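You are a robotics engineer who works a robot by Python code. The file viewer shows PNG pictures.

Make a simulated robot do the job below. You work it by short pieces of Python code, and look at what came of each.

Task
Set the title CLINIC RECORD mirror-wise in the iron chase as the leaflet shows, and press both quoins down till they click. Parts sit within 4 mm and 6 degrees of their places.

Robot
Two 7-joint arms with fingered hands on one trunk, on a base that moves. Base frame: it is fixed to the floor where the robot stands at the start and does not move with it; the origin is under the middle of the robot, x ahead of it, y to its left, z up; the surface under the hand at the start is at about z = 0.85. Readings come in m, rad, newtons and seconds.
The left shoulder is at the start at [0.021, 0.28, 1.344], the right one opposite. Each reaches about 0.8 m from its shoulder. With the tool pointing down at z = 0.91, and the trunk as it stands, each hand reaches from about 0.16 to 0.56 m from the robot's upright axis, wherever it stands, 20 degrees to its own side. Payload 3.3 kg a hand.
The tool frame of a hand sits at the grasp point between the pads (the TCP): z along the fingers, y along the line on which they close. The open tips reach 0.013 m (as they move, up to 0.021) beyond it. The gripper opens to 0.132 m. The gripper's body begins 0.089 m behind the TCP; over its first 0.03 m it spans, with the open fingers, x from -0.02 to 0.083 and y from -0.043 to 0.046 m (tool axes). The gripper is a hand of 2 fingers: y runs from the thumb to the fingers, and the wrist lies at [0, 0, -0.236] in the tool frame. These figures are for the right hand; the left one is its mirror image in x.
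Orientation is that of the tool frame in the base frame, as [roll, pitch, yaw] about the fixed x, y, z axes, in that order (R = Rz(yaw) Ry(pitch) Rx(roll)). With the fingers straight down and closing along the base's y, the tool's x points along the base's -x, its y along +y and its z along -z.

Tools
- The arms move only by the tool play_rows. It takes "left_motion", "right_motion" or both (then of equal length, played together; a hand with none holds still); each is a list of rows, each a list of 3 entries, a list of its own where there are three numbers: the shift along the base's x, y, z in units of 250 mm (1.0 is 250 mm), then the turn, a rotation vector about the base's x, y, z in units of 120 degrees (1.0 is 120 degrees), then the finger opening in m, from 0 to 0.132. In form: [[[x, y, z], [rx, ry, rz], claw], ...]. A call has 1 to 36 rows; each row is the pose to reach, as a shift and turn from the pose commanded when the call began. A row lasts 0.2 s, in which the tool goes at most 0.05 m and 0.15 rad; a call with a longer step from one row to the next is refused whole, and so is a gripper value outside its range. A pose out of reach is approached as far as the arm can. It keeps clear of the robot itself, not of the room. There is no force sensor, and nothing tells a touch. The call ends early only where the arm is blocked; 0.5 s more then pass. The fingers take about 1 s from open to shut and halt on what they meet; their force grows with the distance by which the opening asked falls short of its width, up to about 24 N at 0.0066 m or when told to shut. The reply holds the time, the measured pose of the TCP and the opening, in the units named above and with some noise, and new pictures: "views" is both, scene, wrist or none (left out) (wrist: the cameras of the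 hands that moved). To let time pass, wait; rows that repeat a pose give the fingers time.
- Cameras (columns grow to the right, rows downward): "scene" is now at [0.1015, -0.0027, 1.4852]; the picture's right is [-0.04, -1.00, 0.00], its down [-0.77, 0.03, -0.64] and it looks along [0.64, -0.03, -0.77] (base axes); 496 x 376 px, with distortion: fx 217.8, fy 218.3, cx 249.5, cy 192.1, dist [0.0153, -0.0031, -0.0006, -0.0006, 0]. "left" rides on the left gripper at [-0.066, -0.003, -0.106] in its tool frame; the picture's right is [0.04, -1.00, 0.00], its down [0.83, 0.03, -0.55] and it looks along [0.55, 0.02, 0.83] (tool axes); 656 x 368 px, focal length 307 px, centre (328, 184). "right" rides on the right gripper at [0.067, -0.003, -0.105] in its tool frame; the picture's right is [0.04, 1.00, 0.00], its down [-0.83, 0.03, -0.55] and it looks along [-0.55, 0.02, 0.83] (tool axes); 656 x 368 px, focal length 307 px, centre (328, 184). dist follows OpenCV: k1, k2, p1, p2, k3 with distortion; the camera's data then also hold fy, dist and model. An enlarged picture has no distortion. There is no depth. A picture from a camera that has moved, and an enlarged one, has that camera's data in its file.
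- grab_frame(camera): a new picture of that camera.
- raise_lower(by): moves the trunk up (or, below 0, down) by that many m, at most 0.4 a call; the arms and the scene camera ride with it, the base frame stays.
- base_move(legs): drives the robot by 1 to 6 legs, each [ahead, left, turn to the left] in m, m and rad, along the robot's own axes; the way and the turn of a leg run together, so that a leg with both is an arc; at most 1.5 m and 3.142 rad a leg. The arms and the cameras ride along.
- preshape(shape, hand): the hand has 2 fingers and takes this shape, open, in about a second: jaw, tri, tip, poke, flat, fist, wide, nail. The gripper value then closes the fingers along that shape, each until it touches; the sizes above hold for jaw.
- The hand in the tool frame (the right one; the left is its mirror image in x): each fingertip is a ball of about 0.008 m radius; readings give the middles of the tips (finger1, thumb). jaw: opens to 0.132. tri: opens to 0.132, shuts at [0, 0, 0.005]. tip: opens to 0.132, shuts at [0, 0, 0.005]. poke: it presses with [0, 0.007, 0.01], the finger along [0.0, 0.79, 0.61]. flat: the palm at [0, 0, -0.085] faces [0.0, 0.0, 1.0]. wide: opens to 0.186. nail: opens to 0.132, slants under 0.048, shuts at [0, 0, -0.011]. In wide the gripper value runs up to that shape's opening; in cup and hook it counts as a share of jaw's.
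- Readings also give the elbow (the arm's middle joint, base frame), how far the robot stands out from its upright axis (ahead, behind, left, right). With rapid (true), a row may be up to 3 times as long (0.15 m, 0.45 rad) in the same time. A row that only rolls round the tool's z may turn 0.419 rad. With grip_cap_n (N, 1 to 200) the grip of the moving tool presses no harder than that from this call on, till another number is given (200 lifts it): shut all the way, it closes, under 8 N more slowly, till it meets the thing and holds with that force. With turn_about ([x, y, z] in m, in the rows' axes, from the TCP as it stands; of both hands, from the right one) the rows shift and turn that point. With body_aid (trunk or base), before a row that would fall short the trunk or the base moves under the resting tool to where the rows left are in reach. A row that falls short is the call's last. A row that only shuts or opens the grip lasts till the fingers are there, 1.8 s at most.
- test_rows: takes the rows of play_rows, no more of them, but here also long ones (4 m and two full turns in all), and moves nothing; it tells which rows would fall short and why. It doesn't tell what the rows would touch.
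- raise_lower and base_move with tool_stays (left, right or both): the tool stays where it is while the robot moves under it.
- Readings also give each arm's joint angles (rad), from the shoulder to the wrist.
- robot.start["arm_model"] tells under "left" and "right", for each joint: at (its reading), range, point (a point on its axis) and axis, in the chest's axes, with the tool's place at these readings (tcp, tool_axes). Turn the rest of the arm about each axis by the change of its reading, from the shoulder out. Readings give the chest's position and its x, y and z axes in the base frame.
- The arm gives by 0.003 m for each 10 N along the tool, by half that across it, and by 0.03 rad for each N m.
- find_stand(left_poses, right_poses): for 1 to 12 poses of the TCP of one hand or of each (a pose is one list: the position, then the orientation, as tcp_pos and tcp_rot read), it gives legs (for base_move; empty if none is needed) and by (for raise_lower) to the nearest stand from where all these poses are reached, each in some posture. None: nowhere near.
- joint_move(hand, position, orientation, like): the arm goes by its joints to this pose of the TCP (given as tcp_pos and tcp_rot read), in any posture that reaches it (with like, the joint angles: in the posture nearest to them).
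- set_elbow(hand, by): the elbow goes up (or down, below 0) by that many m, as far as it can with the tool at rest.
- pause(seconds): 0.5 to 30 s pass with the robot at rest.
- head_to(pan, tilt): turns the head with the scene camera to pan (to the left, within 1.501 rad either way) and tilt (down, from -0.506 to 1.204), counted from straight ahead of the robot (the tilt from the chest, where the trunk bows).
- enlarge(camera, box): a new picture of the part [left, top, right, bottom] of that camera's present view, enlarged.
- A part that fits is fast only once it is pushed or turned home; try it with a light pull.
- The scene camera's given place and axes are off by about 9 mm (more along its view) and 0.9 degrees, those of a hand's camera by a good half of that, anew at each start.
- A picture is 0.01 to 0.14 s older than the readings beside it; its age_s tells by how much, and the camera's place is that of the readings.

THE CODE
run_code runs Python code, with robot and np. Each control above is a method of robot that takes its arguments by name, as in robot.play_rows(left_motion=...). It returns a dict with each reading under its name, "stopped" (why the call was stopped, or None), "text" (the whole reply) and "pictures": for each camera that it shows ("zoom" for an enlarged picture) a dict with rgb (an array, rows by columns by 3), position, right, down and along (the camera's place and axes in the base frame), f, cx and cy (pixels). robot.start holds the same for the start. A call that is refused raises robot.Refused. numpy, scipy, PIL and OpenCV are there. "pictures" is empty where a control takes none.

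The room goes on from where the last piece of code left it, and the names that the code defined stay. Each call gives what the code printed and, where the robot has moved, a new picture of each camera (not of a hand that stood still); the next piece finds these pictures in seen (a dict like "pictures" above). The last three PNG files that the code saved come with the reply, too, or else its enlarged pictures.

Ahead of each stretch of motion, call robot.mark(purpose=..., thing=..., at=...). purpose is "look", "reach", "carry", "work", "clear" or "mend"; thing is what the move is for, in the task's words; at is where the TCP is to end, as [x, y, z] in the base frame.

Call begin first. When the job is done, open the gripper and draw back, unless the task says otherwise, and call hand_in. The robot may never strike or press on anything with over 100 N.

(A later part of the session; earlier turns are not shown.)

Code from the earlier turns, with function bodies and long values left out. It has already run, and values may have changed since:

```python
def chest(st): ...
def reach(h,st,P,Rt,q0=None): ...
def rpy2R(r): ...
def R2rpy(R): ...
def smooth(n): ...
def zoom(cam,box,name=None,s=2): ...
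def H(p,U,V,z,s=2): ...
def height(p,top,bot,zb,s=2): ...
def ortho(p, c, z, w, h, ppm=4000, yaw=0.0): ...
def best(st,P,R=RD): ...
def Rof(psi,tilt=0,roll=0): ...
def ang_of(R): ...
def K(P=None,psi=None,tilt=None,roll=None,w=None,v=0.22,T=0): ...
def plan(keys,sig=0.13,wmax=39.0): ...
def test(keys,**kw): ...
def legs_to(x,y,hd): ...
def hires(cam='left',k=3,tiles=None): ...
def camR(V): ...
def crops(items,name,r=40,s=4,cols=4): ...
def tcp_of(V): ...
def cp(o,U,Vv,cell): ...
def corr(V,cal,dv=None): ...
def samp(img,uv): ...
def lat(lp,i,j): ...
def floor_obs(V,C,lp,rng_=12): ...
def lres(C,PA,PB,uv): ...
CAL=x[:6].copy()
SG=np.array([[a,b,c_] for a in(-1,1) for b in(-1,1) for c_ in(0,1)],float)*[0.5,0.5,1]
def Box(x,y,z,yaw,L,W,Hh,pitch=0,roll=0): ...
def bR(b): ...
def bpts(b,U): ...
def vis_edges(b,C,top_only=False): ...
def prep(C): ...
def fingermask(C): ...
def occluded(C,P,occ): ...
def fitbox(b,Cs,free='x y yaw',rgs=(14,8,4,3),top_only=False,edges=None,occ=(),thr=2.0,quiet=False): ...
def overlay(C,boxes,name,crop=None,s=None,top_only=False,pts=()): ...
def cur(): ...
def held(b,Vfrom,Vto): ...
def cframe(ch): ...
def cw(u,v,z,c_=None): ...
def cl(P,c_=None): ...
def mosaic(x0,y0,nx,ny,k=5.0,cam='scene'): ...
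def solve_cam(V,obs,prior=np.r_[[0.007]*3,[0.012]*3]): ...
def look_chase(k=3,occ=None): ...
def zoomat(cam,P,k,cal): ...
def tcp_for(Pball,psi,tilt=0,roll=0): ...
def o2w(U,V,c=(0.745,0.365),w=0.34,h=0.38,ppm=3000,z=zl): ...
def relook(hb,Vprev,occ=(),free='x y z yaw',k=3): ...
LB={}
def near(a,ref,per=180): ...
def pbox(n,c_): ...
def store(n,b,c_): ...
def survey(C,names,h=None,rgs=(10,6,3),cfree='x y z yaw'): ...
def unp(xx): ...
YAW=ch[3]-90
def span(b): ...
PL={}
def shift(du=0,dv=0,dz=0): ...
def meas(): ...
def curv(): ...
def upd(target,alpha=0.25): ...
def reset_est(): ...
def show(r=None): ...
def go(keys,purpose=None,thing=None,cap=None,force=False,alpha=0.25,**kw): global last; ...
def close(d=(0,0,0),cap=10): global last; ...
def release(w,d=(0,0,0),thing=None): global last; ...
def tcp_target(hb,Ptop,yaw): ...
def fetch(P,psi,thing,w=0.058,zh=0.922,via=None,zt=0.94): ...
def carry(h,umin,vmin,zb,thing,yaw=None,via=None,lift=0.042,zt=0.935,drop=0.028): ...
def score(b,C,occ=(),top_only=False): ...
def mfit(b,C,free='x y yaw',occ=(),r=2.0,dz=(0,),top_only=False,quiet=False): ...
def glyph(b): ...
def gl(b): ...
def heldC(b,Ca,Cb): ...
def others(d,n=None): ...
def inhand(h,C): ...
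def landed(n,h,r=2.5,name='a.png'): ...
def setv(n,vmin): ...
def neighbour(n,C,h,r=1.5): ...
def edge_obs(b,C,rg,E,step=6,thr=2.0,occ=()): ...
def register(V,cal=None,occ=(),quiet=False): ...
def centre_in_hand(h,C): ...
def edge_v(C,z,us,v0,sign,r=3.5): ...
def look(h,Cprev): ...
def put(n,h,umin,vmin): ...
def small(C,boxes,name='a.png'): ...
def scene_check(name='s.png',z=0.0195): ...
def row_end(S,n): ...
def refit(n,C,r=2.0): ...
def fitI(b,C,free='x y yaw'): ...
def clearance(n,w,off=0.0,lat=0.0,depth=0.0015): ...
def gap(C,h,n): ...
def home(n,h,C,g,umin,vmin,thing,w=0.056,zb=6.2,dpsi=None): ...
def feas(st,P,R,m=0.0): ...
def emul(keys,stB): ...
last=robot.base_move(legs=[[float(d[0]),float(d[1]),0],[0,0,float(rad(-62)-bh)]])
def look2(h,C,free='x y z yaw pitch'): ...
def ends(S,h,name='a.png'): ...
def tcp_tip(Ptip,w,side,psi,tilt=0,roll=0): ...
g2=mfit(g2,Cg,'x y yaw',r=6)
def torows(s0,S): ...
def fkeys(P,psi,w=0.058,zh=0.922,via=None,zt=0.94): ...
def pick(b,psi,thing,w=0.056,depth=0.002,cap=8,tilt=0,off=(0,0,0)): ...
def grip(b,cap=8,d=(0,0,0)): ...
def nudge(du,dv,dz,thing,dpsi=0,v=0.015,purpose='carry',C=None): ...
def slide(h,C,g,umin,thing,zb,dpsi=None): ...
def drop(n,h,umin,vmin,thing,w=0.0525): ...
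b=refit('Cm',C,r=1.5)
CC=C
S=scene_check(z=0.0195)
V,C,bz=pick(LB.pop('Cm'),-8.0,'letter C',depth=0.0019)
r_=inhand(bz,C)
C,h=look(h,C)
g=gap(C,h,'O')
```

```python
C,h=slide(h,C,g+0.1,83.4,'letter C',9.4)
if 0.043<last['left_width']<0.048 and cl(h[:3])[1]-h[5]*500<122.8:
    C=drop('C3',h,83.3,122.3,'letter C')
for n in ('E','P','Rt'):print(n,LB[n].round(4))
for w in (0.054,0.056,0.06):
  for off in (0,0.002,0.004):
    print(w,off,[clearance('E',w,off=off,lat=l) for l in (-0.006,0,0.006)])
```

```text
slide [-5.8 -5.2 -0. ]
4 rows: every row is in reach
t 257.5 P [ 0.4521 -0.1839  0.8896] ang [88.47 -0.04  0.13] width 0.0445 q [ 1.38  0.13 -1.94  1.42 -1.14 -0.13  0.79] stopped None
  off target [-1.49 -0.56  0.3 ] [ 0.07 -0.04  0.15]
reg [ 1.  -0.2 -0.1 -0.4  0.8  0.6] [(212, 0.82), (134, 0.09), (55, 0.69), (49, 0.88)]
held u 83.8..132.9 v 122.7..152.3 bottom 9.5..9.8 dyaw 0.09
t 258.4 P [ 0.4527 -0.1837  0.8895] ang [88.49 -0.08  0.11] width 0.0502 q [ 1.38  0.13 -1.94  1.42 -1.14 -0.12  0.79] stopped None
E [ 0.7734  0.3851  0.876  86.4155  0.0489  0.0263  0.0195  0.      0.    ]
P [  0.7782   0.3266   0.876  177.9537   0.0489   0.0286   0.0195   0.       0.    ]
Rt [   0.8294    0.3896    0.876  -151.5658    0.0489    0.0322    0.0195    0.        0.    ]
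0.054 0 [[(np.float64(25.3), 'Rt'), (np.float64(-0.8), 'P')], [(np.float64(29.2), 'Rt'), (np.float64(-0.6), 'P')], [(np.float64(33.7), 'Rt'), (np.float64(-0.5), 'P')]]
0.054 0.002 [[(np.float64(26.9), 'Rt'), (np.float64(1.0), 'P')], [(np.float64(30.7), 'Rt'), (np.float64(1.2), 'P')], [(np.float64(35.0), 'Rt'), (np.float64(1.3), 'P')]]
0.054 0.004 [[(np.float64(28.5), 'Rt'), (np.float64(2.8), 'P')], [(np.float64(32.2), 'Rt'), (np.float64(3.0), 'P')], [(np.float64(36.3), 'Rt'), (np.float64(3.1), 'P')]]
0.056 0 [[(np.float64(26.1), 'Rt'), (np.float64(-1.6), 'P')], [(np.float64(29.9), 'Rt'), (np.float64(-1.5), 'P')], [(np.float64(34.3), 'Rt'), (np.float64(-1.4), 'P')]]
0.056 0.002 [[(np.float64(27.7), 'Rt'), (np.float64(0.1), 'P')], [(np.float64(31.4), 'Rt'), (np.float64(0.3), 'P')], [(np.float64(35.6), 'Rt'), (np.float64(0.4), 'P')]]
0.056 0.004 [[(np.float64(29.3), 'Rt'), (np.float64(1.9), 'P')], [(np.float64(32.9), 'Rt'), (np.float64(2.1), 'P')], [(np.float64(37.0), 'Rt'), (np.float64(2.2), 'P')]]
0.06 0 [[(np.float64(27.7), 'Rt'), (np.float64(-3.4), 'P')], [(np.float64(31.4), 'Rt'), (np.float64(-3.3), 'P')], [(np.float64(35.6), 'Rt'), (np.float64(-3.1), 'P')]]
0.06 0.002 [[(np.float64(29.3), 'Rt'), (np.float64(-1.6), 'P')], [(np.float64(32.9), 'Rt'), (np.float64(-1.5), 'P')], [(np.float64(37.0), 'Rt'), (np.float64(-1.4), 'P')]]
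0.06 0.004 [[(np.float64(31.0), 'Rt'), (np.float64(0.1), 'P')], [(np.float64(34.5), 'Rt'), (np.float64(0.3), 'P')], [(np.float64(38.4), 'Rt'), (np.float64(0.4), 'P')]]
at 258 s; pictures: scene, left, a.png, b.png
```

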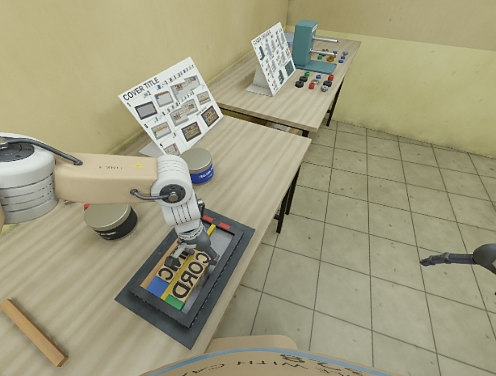

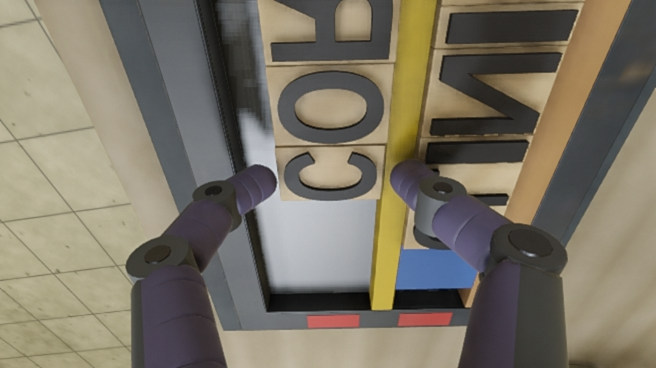

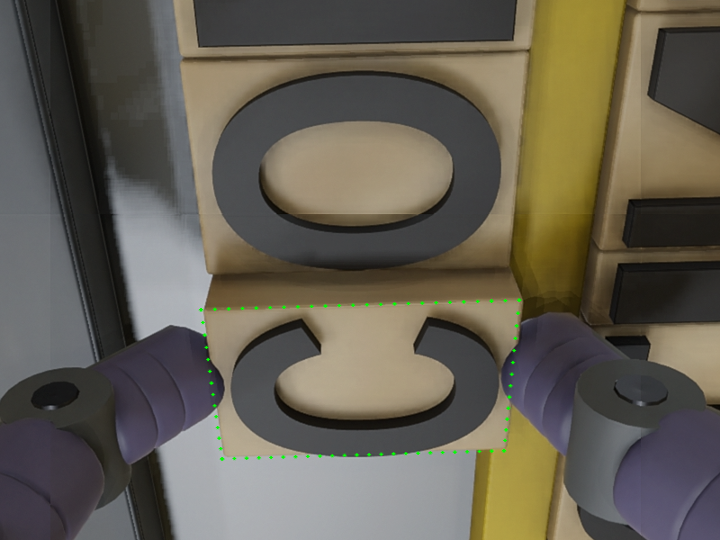

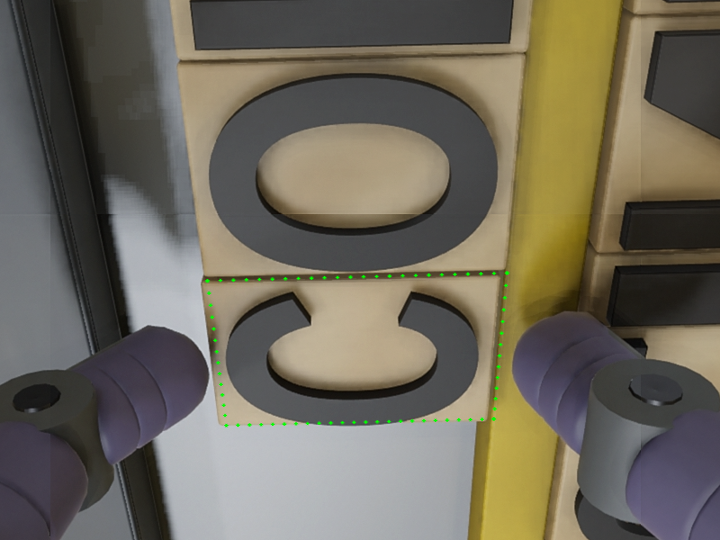

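```python
ax=bR(LB['E'])[:,0]
V,C=fetch(LB['E'][:3]+ax*0.002,176.4,'letter E',w=0.056)
b=refit('E',C,r=1.5);refit('P',C,r=1.5)
bz=fitbox(b,[C],'x y z yaw',rgs=(3,3),occ=others(LB,'E'))
overlay(C,[b]+[LB[n] for n in ('P','Rt','U')],'a.png',top_only=True)
print(clearance('E',0.056,off=0.002),clearance('E',0.055,off=0.004),inhand(bz,C))
CE=C
S=scene_check(z=0.0195);row_end(S,'C3')
```

```text
19 rows: every row is in reach
t 263.3 P [0.7719 0.3876 0.9197] ang [176.46   0.25  -0.03] width 0.0552 q [ 1.42  2.1  -2.11  1.55 -0.9   0.09  0.49] stopped None
  off target [-1.62  0.51 -2.31] [ 0.06  0.25 -0.03]
fit [770.3 386.5 876. ] yaw 86.37 [48.9 26.3 19.5] pr [0. 0.] n 141 inl 0.88 med 0.51
fit [776.  328.2 876. ] yaw 178.41 [48.9 28.6 19.5] pr [0. 0.] n 124 inl 0.60 med 0.68
fit [770.3 386.5 876. ] yaw 86.36 [48.9 26.3 19.5] pr [0. 0.] n 142 inl 0.87 med 0.51
[(np.float64(34.4), 'Rt'), (np.float64(0.1), 'P')] [(np.float64(35.5), 'Rt'), (np.float64(2.4), 'P')] [-1.7  1.2 38.7]
C3 right edge [152.9 152.9 152.9 153.  152.6 152.6 152.5]
at 263 s; pictures: scene, left, a.png, s.png
```

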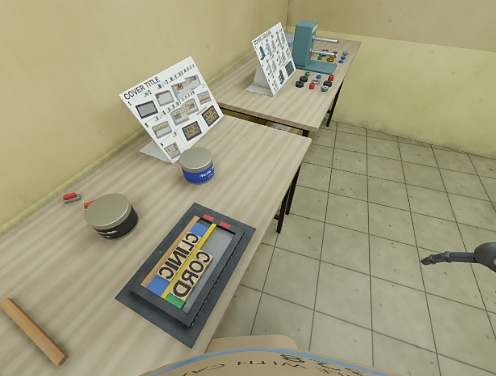

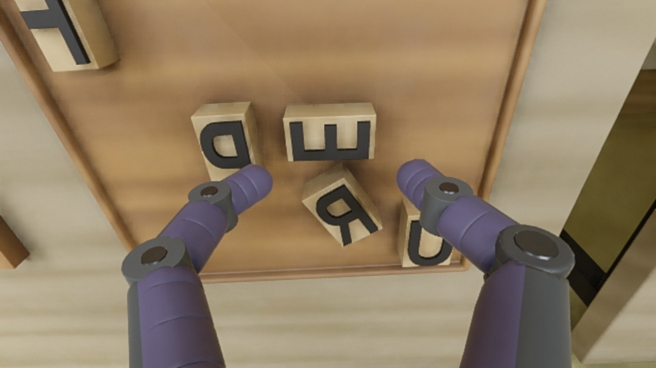

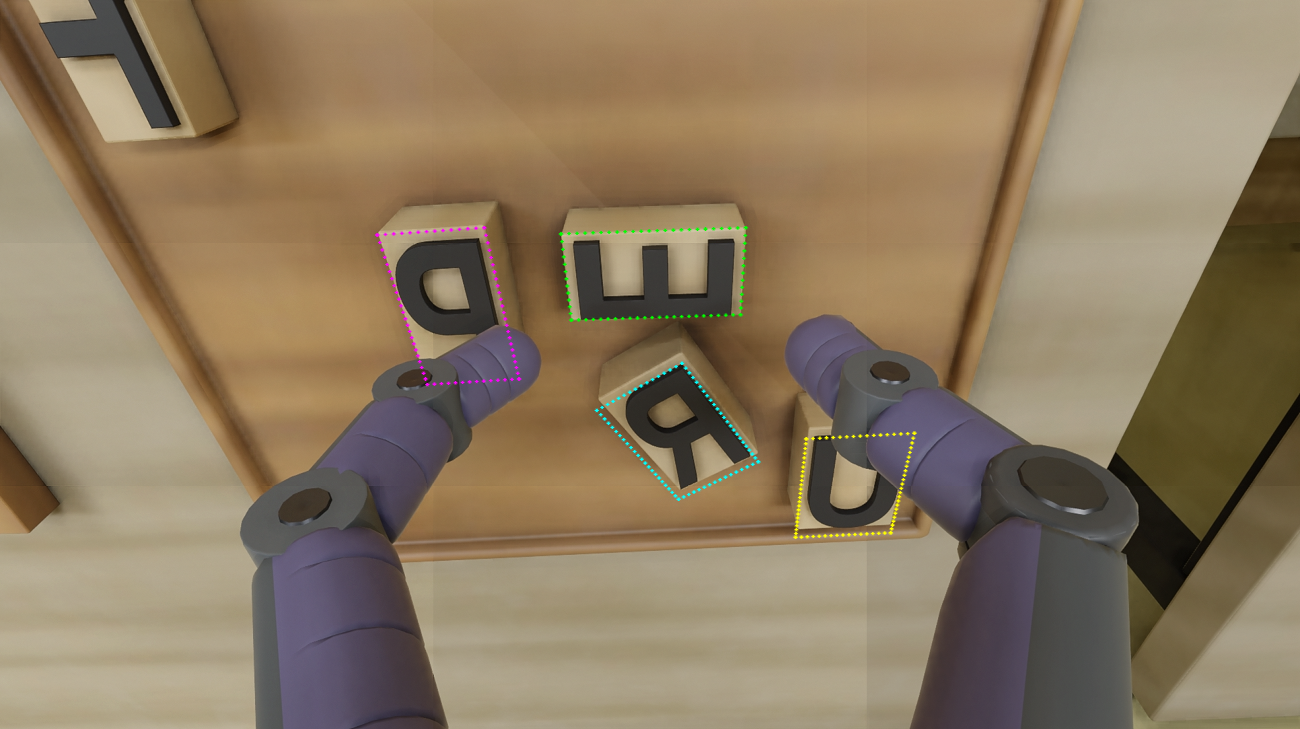

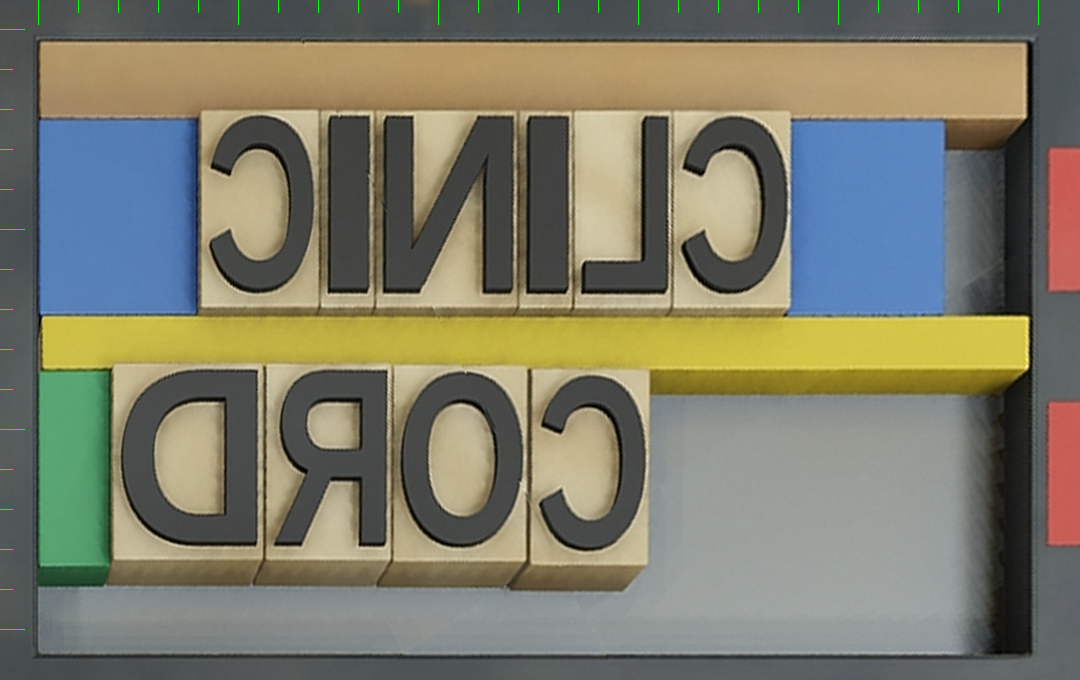

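```python
setv('C3',123.2)
ax=bR(b)[:,0];G=tcp_for(b[:3]-[0,0,0.0008],176.4)
go([K(G+ax*0.002+[0,0,0.017],psi=176.4,w=0.0555,v=0.09),K(G+ax*0.0022+[0,0,0.006],v=0.05),K(G+ax*0.0036,v=0.03)],'reach','letter E')
V=hires();C=corr(V,CAL);bz=mfit(b,C,'x y z yaw',r=1.5);print(inhand(bz,C))
small(C,[bz,LB['P']],'a.png')
```

```text
5 rows: every row is in reach
t 264.7 P [0.7695 0.3898 0.8797] ang [176.5    0.27   0.  ] width 0.0555 q [ 1.57  2.04 -2.36  1.45 -0.78  0.08  0.48] stopped None
  off target [-1.06 -0.28 -0.49] [0.1  0.2  0.01]
fit [771.7 386.7 875.5] yaw 86.06 [48.9 26.3 19.5] pr [0. 0.] n 166 inl 0.67 med 0.39
[ 2.3  2.9 -0.8]
at 265 s; pictures: scene, left, a.png
```

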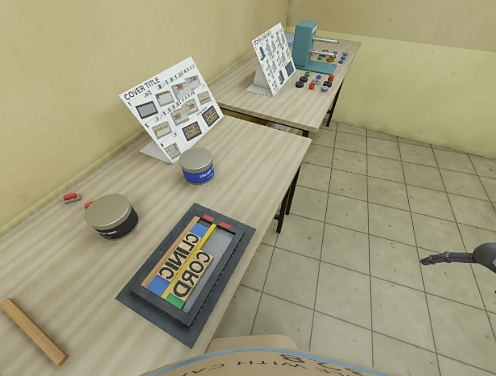

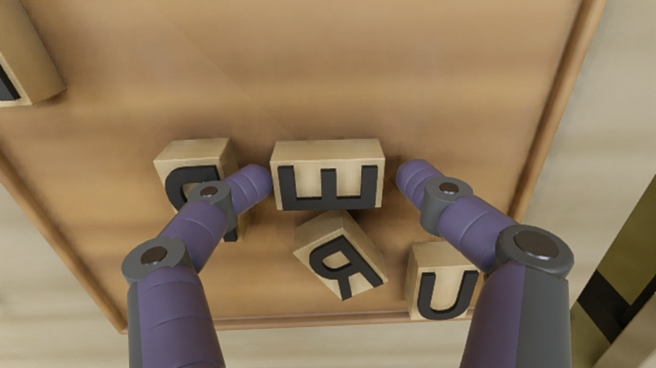

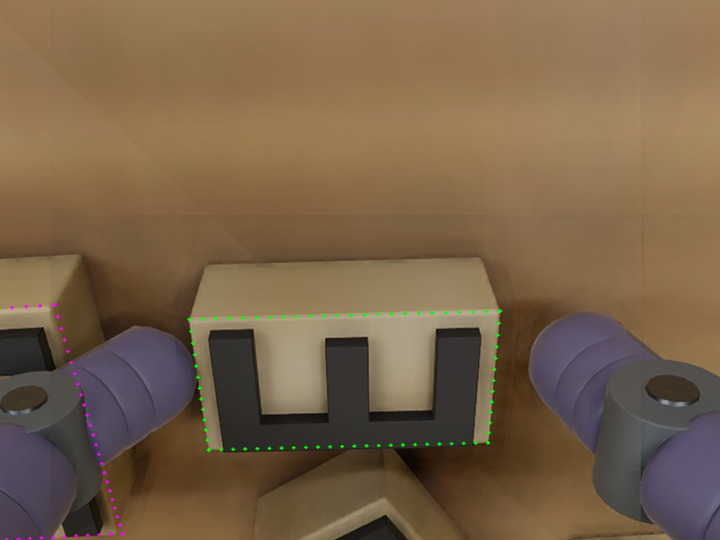

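```python
LB.pop('E')
C,h=grip(bz,d=np.array([0.0013,0,-0.0014]))
assert 0.043<last['left_width']<0.048 and inhand(h,C)[2]<-1.0
carry(h,89,153+5,9.3,'letter E',yaw=near(YAW,h[3]-88,360))
C,h=look(h,C);small(C,[h,PL['C3']],'a.png');g=gap(C,h,'C3');print(g,inhand(h,C))
```

```text
t 265.9 P [0.7709 0.3904 0.879 ] ang [176.41   0.14  -0.  ] width 0.0454 q [ 1.58  2.04 -2.37  1.44 -0.78  0.09  0.48] stopped None
  off [-0.74  0.4   0.28]
fit [771.5 389.9 875.9] yaw 86.48 [48.9 26.3 19.5] pr [0. 0.] n 144 inl 0.62 med 0.73
top rel. balls (tool) [ 0.7  0.4 -1.9] yaw rel 0.08
22 rows: every row is in reach
t 271.3 P [ 0.4484 -0.2192  0.8896] ang [88.06  0.06  0.16] width 0.045 q [ 1.41  0.01 -2.    1.2  -1.1  -0.01  0.71] stopped None
  off target [ 1.57 -1.01 -0.3 ] [ 0.06 -0.06  0.16]
reg [ 0.1 -0.2  0.7 -1.   0.9  0.2] [(190, 0.47), (212, 0.23), (65, 0.4), (65, 0.58)]
held u 87.4..136.4 v 159.3..185.6 bottom 9.7..9.9 dyaw 0.07
neighbour edge [[152.6, 55.1], [152.7, 90.6], [152.3, 58.4], [152.1, 35.1]] held edge [[159.6, 38.3], [159.9, 38.8], [159.6, 18.0]] model 159.3
6.944527254345076 [ 0.8  0.5 -2. ]
at 271 s; pictures: scene, left, a.png
```

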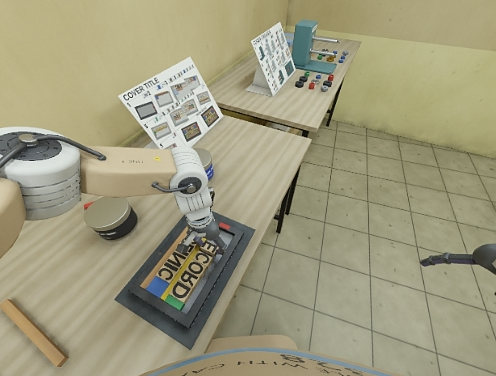

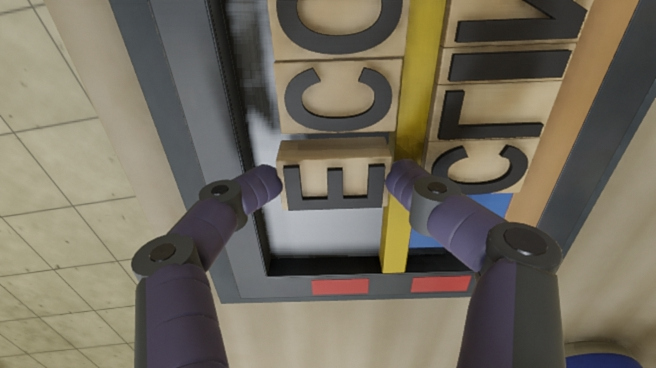

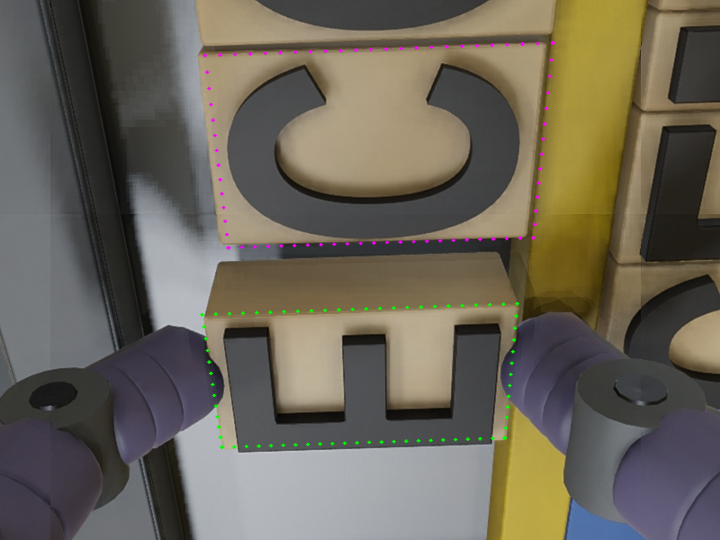

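```python
C,h=slide(h,C,g+0.8,83.1,'letter E',8.8)
if 0.043<last['left_width']<0.048 and cl(h[:3])[1]-h[5]*500<152.8:
    setv('C3',122.5);C=drop('E',h,83.3,152.2,'letter E')
refit('Rt',CE,r=2);print(clearance('Rt',0.056))
for psi in (298.4,118.4,-61.6):
    ks=fkeys(LB['Rt'],psi)+[K(LB['Rt'][:3]+[0,0,0.003])]
    s0,S_=plan(ks);rows=torows(s0,S_)
    if len(rows)>36: rows=[rows[i] for i in np.round(np.linspace(0,len(rows)-1,36)).astype(int)]
    print(psi,len(S_),robot.test_rows(left_motion=rows)['text'])
```

```text
slide [-5.  -7.3 -0.7]
4 rows: every row is in reach
t 272.6 P [ 0.4529 -0.2102  0.8907] ang [87.96  0.01  0.33] width 0.045 q [ 1.41  0.05 -2.    1.26 -1.1  -0.03  0.72] stopped None
  off target [0.45 1.14 1.67] [-0.02 -0.09  0.29]
reg [ 0.5 -1.2 -0.6 -1.8  0.6  0.1] [(211, 0.94), (203, 0.25), (64, 0.68), (61, 1.24)]
held u 82.7..131.8 v 151.2..177.5 bottom 9.6..9.9 dyaw -0.03
t 273.3 P [ 0.4534 -0.2116  0.8902] ang [87.97  0.11  0.16] width 0.0509 q [ 1.41  0.05 -2.    1.25 -1.1  -0.03  0.72] stopped None
fit [825.3 389.7 876. ] yaw -151.74 [48.9 32.2 19.5] pr [0. 0.] n 126 inl 0.88 med 0.51
[(np.float64(21.4), 'P'), (np.float64(14.7), 'U')]
298.4 32 every row is in reach
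left fingertips at the last pose, as now bent (base frame): [[0.858, 0.405, 0.874], [0.799, 0.373, 0.875]]
118.4 21 every row is in reach
left fingertips at the last pose, as now bent (base frame): [[0.796, 0.372, 0.874], [0.855, 0.404, 0.875]]
-61.6 24 every row is in reach
left fingertips at the last pose, as now bent (base frame): [[0.858, 0.405, 0.874], [0.799, 0.373, 0.875]]
at 273 s; pictures: scene, left, a.png, b.png
```

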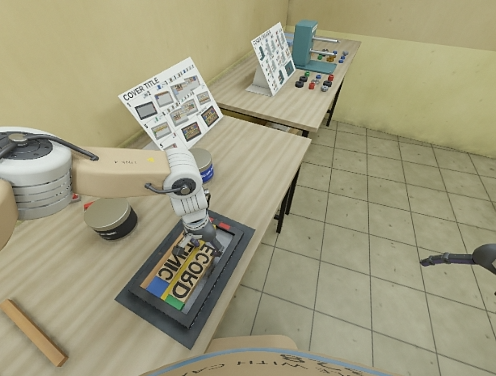

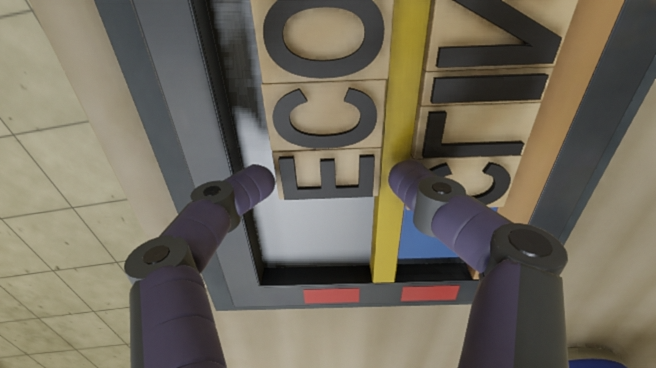

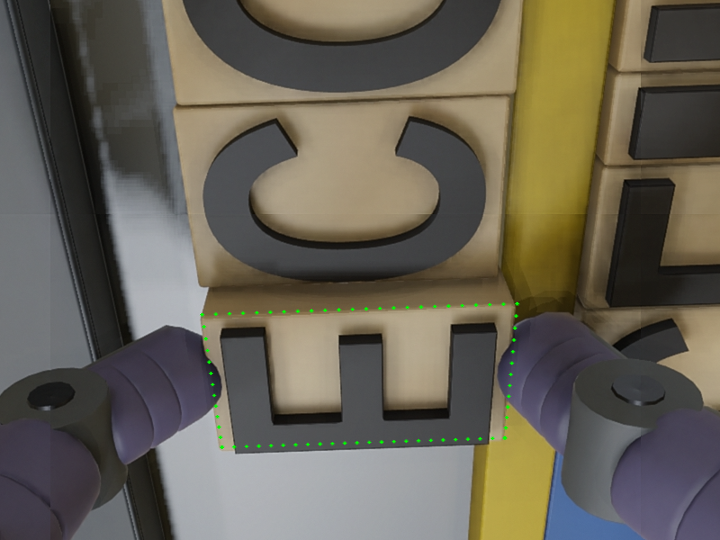

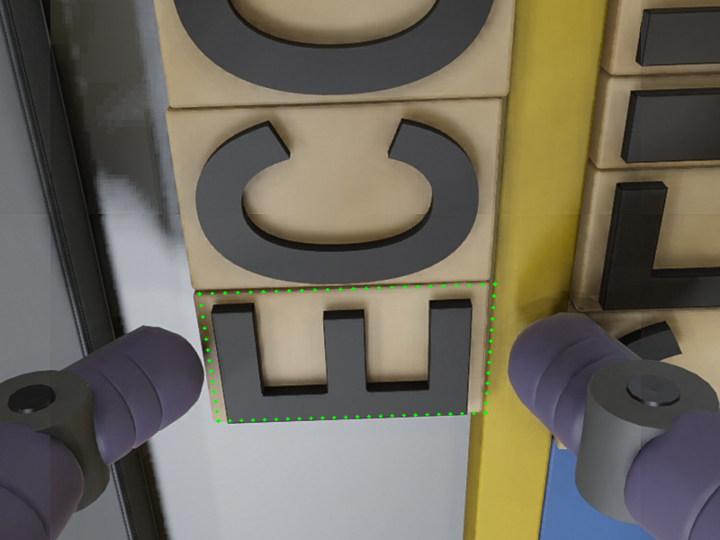

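```python
V,C=fetch(LB['Rt'][:3]+[0.0015,0,0],298.3,'letter R',w=0.057)
b=refit('Rt',C,r=2.5)
bz=fitbox(b,[C],'x y z yaw',rgs=(3,3),occ=others(LB,'Rt'))
overlay(C,[b]+[LB[n] for n in ('P','U')],'a.png',top_only=True)
print(clearance('Rt',0.056),inhand(bz,C))
S=scene_check(z=0.0195);row_end(S,'E')
```

```text
31 rows: every row is in reach
t 280.7 P [0.8283 0.3874 0.9221] ang [298.26  -0.23  -0.28] width 0.0565 q [ 1.49  1.92 -2.17  1.23 -0.93  0.25  2.53] stopped None
  off target [ 1.48 -2.25  0.13] [-0.04 -0.23 -0.28]
fit [828.3 388.9 876. ] yaw -151.45 [48.9 32.2 19.5] pr [0. 0.] n 144 inl 0.91 med 0.49
fit [828.4 388.7 876.6] yaw -151.43 [48.9 32.2 19.5] pr [0. 0.] n 145 inl 0.89 med 0.28
[(np.float64(20.5), 'P'), (np.float64(15.2), 'U')] [ 1.3  1.  40.6]
E right edge [178.8 179.1 179.3 179.3 179.4 179.6 179.1]
at 281 s; pictures: scene, left, a.png, s.png
```

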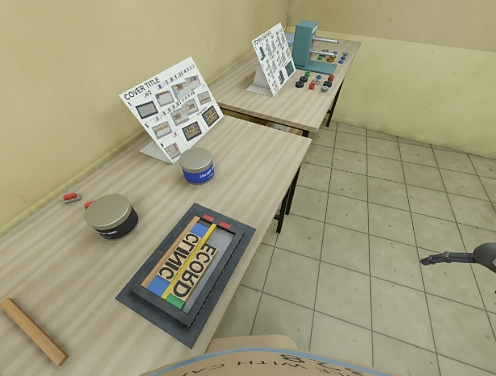

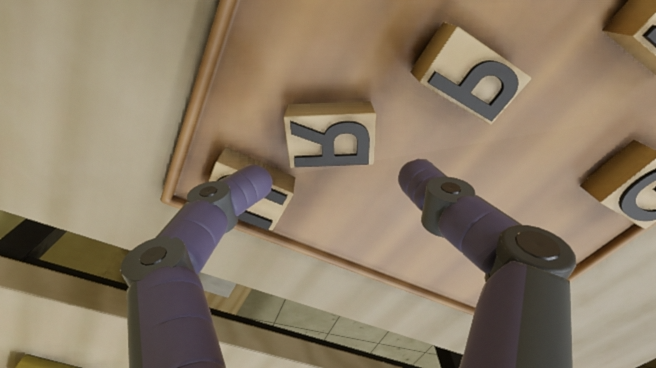

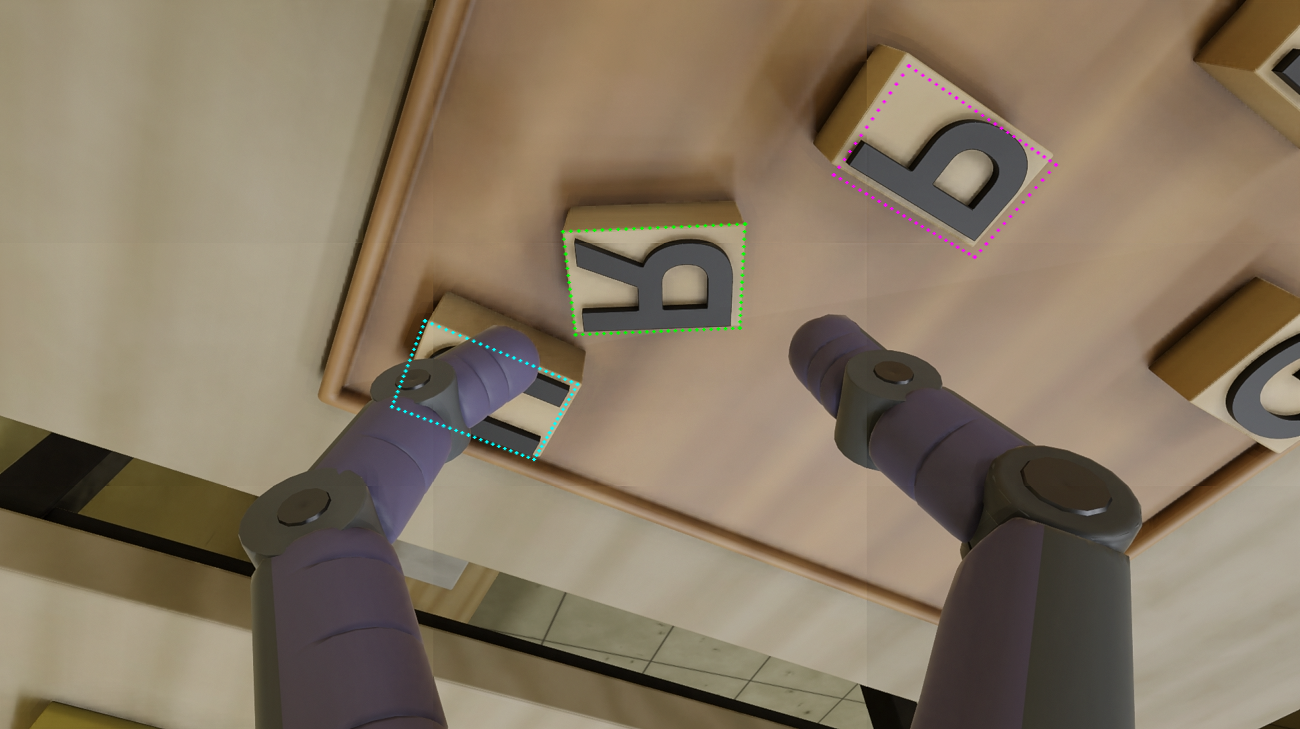

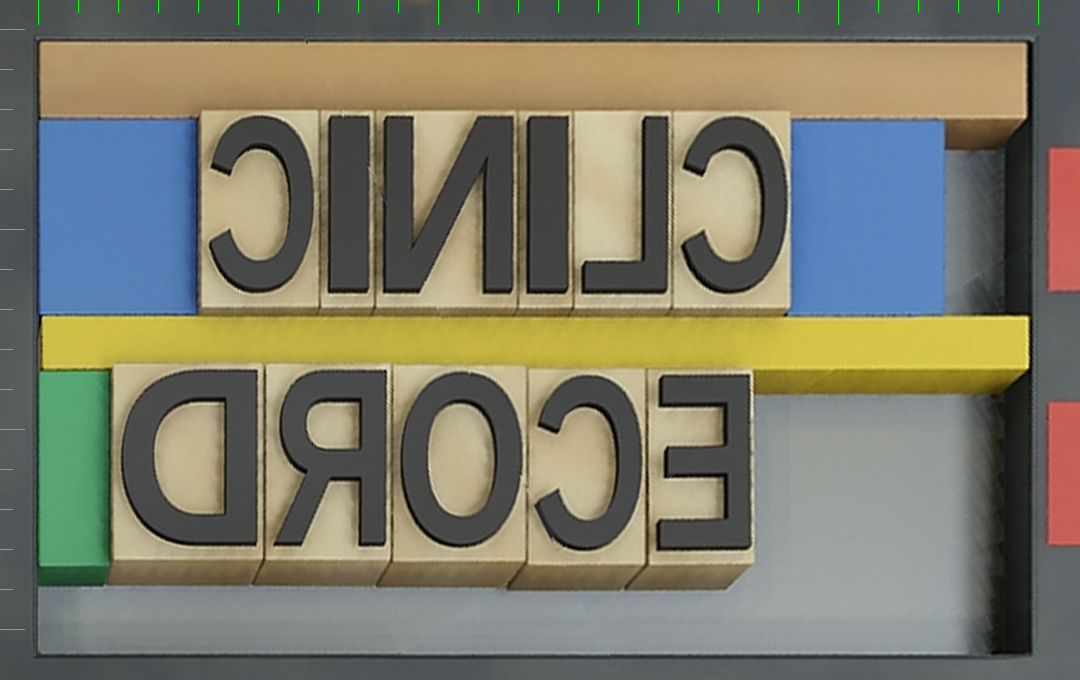

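```python
setv('E',152.6)
V,C,bz=pick(LB.pop('Rt'),298.5,'letter R',depth=0.0015)
r_=inhand(bz,C);assert -3.8<r_[2]<0.5,r_
C,h=grip(bz,d=np.array([0,0,-0.0012]) if r_[2]>-1.2 else (0,0,0))
assert 0.043<last['left_width']<0.048 and inhand(h,C)[2]<-1.0
carry(h,89,179.2+5,9.3,'letter R',yaw=near(YAW,h[3]-210,360))
C,h=look(h,C);small(C,[h,PL['E']],'a.png');g=gap(C,h,'E');print(g,inhand(h,C))
```

```text
5 rows: every row is in reach
t 282.0 P [0.8297 0.3877 0.8789] ang [298.3   -0.06  -0.12] width 0.0565 q [ 1.65  1.83 -2.54  1.14 -0.72  0.32  2.62] stopped None
  off target [ 1.43 -1.2  -0.57] [-0.2  -0.06 -0.12]
fit [829.1 388.4 875.4] yaw -151.47 [48.9 32.2 19.5] pr [0. 0.] n 183 inl 0.84 med 0.48
before closing: top rel. balls [ 0.9 -0.3 -1.5] with fixed z [ 0.6 -0.3 -2.1]
t 283.2 P [0.8297 0.3877 0.879 ] ang [298.3   -0.08  -0.11] width 0.0447 q [ 1.65  1.83 -2.54  1.14 -0.72  0.31  2.62] stopped None
  off [ 1.01 -0.93 -0.35]
fit [828.9 388.4 875.7] yaw -151.26 [48.9 32.2 19.5] pr [0. 0.] n 159 inl 0.90 med 0.44
top rel. balls (tool) [ 1.   0.4 -1.7] yaw rel 0.44
33 rows: every row is in reach
t 291.0 P [ 0.4453 -0.2453  0.8898] ang [87.64  0.1   0.13] width 0.0447 q [ 1.43 -0.09 -2.07  1.02 -1.07  0.12  0.66] stopped None
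  off target [-0.59  1.72 -0.25] [0.   0.13 0.18]
reg [ 0.4  0.2 -0.2 -0.5  0.8  0.5] [(184, 0.89), (206, 0.41), (31, 0.44), (61, 0.61)]
held u 89.3..138.3 v 182.3..214.6 bottom 8.7..9.1 dyaw 0.03
neighbour edge [[178.5, 60.2], [178.5, 71.0], [178.9, 29.2], [178.8, 47.8]] held edge [[182.2, 37.1], [182.3, 33.0], [182.3, 18.0]] model 182.3
3.799068906779354 [ 1.   0.5 -1.8]
at 291 s; pictures: scene, left, a.png
```

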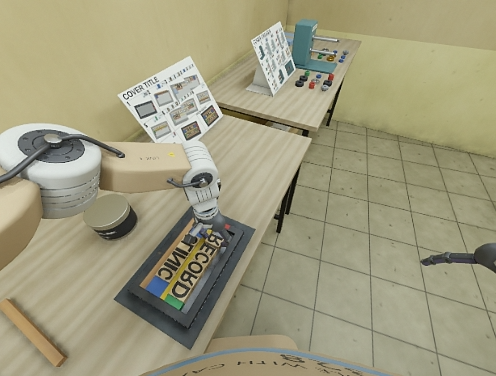

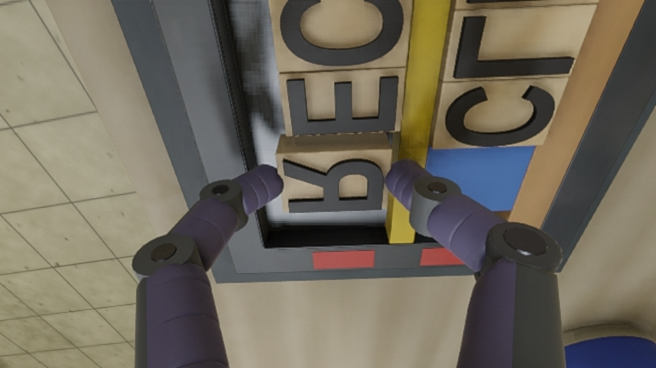

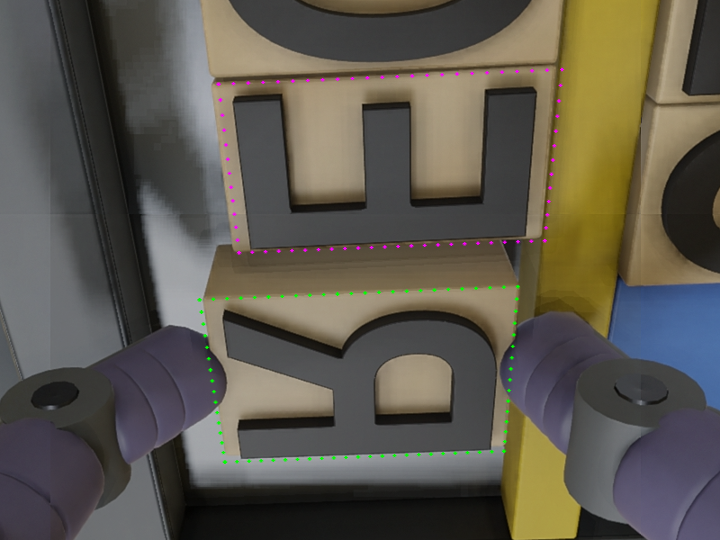

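```python
C,h=slide(h,C,g+0.6,82.9,'letter R',7.9)
if 0.043<last['left_width']<0.048 and cl(h[:3])[1]-h[5]*500<179.2:
    C=drop('R2',h,83.5,178.7,'letter R',w=0.055)
print(g2)
```

```text
slide [-6.4 -5.1 -1.2]
4 rows: every row is in reach
t 291.9 P [ 0.4507 -0.2403  0.8883] ang [87.7   0.04  0.17] width 0.0447 q [ 1.43 -0.07 -2.07  1.05 -1.07  0.1   0.66] stopped None
  off target [-1.57  1.36 -0.56] [0.09 0.04 0.18]
reg [ 0.9 -1.   0.2 -1.6  0.4  0. ] [(193, 0.66), (210, 0.25), (52, 0.33), (39, 0.41)]
held u 83.5..132.6 v 178.5..210.8 bottom 7.6..8.0 dyaw 0.06
t 292.9 P [ 0.4509 -0.2404  0.8883] ang [87.7   0.01  0.14] width 0.0536 q [ 1.43 -0.07 -2.07  1.05 -1.07  0.11  0.66] stopped None
[  0.3967   0.3176   0.8657 -42.742    0.0492   0.0178   0.0154   0.       0.    ]
at 293 s; pictures: scene, left, a.png, b.png
```

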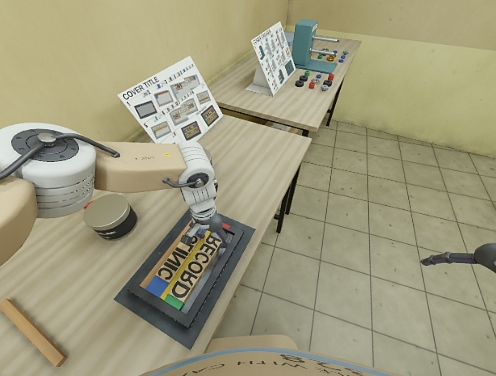

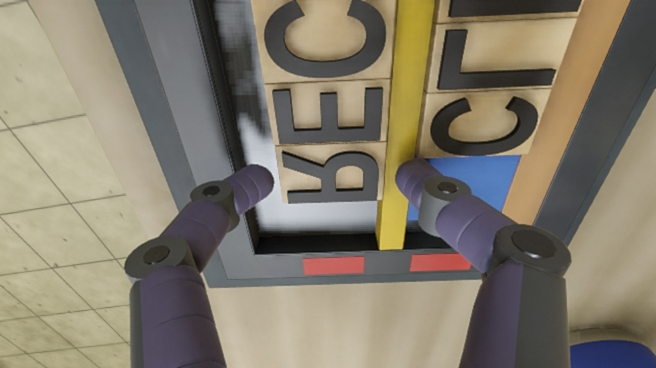

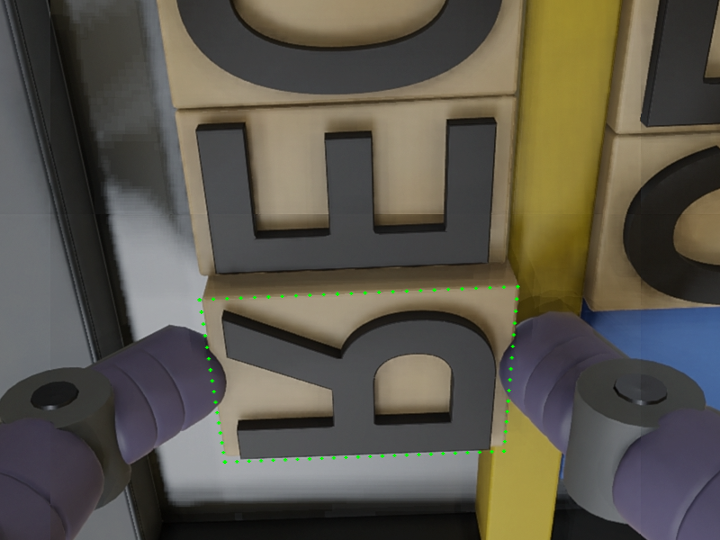

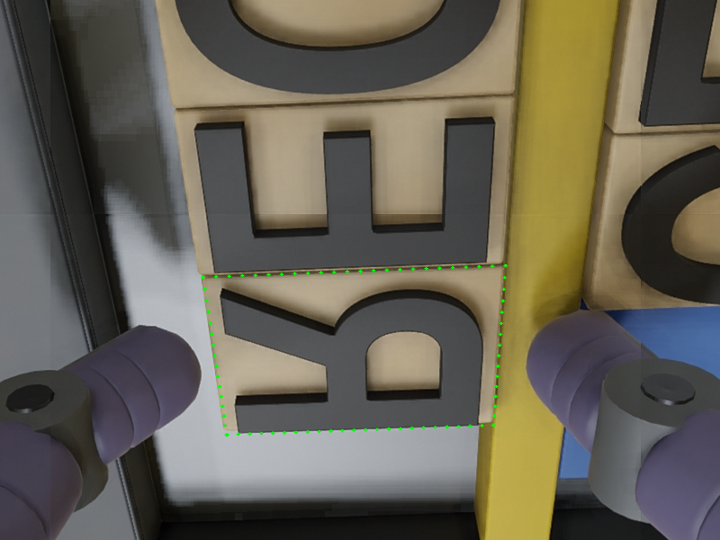

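```python
def tst(ks):
    s0,S_=plan(ks);rows=torows(s0,S_)
    if len(rows)>36: rows=[rows[i] for i in np.round(np.linspace(0,len(rows)-1,36)).astype(int)]
    return len(S_),robot.test_rows(left_motion=rows)['text'].replace('\n',' | ')[:330]
s=curv()
for tilt in (-24,-12,0,12,24):
  for vias in ([(0.60,0.0),(0.56,0.28)],[(0.66,0.05),(0.60,0.38)]):
    G=tcp_for(g2[:3]-[0,0,0.002],47.3,tilt)
    ks=[K(s[:3]+[0,0,0.012],v=0.08),K(s[:3]+[0,0,0.03],v=0.14),K([*vias[0],0.94],psi=70,w=0.058,tilt=tilt/2),K([*vias[1],0.94],psi=52,tilt=tilt),K(G+[0,0,0.05],psi=47.3),K(G,v=0.1)]
    print(tilt,vias,tst(ks))
```

```text
-24 [(0.6, 0.0), (0.56, 0.28)] (22, 'left hand would fall short: row 13, 14, 15, 16, 17, 18, 19, 20, 21, 22 (row 13: joint 3, 4 at its end (1 is at the shoulder); short by 0.034 m and 0.052 rad; another posture of the arm reaches the last pose; with body_aid the robot looks for a place from which the rows are in reach) | left fingertips at the last pose, as now ben')
-24 [(0.66, 0.05), (0.6, 0.38)] (26, 'left hand would fall short: row 16, 17, 18, 19, 20, 21, 22, 23, 24, 25, 26 (row 16: joint 3, 4 at its end (1 is at the shoulder); short by 0.045 m and 0.052 rad; another posture of the arm reaches the last pose; with body_aid the robot looks for a place from which the rows are in reach) | left fingertips at the last pose, as now')
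-12 [(0.6, 0.0), (0.56, 0.28)] (22, 'left hand would fall short: row 12, 13, 14, 15, 16, 17, 18, 19, 20, 21, 22 (row 12: joint 3, 4 at its end (1 is at the shoulder); short by 0.015 m and 0.017 rad; another posture of the arm reaches the last pose; with body_aid the robot looks for a place from which the rows are in reach) | left fingertips at the last pose, as now')
-12 [(0.66, 0.05), (0.6, 0.38)] (26, 'left hand would fall short: row 20, 21, 22, 23, 24, 25, 26 (row 20: joint 2, 3, 4 at its end (1 is at the shoulder); short by 0.029 m and 0.017 rad; another posture of the arm reaches the last pose; with body_aid the robot looks for a place from which the rows are in reach) | left fingertips at the last pose, as now bent (base f')
0 [(0.6, 0.0), (0.56, 0.28)] (22, 'left hand would fall short: row 12, 13, 14, 15, 16, 17, 18, 19, 20, 21, 22 (row 12: joint 3, 4 at its end (1 is at the shoulder); short by 0.02 m and 0.017 rad; another posture of the arm reaches the last pose; with body_aid the robot looks for a place from which the rows are in reach) | left fingertips at the last pose, as now ')
0 [(0.66, 0.05), (0.6, 0.38)] (26, 'left hand would fall short: row 21, 22, 23, 24, 25, 26 (row 21: joint 2, 3 at its end (1 is at the shoulder); short by 0.044 m and 0.017 rad; another posture of the arm reaches the last pose; with body_aid the robot looks for a place from which the rows are in reach) | left fingertips at the last pose, as now bent (base frame): ')
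12 [(0.6, 0.0), (0.56, 0.28)] (22, 'every row is in reach | left fingertips at the last pose, as now bent (base frame): [[0.372, 0.34, 0.863], [0.424, 0.292, 0.864]]')
12 [(0.66, 0.05), (0.6, 0.38)] (26, 'every row is in reach | left fingertips at the last pose, as now bent (base frame): [[0.372, 0.34, 0.863], [0.424, 0.292, 0.864]]')
24 [(0.6, 0.0), (0.56, 0.28)] (22, 'every row is in reach | left fingertips at the last pose, as now bent (base frame): [[0.372, 0.34, 0.863], [0.424, 0.292, 0.864]]')
24 [(0.66, 0.05), (0.6, 0.38)] (26, 'every row is in reach | left fingertips at the last pose, as now bent (base frame): [[0.372, 0.34, 0.863], [0.424, 0.292, 0.864]]')
at 293 s; pictures: scene
```

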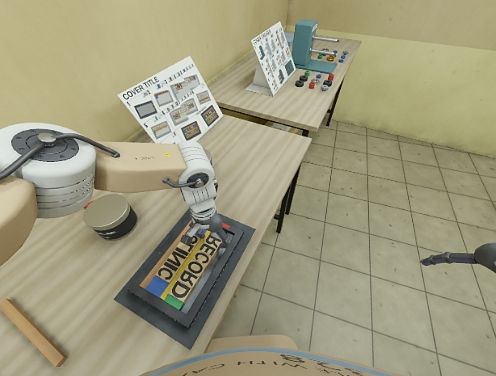

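```python
s=curv();tilt=16
G=tcp_for(g2[:3]-[0,0,0.002],47.3,tilt)
ks=[K(s[:3]+[0,0,0.012],v=0.08),K(s[:3]+[0,0,0.03],v=0.14),K([0.58,0.0,0.935],psi=70,w=0.058,tilt=tilt*0.7),K([0.55,0.26,0.935],psi=52,tilt=tilt),K(G+[0.01,0,0.058],psi=47.3),K(G+[0,0,0.042],v=0.1)]
print(tst(ks+[K(G,v=0.1)]))
go(ks,'reach','green spacer')
V=hires();C=corr(V,CAL)
b=mfit(g2,C,'x y yaw',r=3);bz=fitbox(b,[C],'x y z yaw',rgs=(3,3));print(inhand(bz,C))
overlay(C,[b],'a.png')
S=scene_check(z=0.0195);row_end(S,'R2')
```

```text
(22, 'every row is in reach | left fingertips at the last pose, as now bent (base frame): [[0.372, 0.34, 0.863], [0.424, 0.292, 0.864]]')
20 rows: every row is in reach
t 298.8 P [0.3993 0.3185 0.91  ] ang [47.39 16.05 -0.18] width 0.0564 q [-0.24  1.21 -2.34  2.34  1.28 -0.38 -2.06] stopped None
  off target [ 1.69 -0.15 -0.46] [ 0.09  0.05 -0.25]
fit [396.5 316.9 865.7] yaw -42.67 [49.2 17.8 15.4] pr [0. 0.] n 174 inl 0.90 med 0.25
fit [396.8 317.2 866.2] yaw -42.67 [49.2 17.8 15.4] pr [0. 0.] n 176 inl 0.94 med 0.26
[-9.6  1.1 37.9]
R2 right edge [211.1 211.2 211.2 211.1 211.  211.  210.6]
at 299 s; pictures: scene, left, a.png, s.png
```

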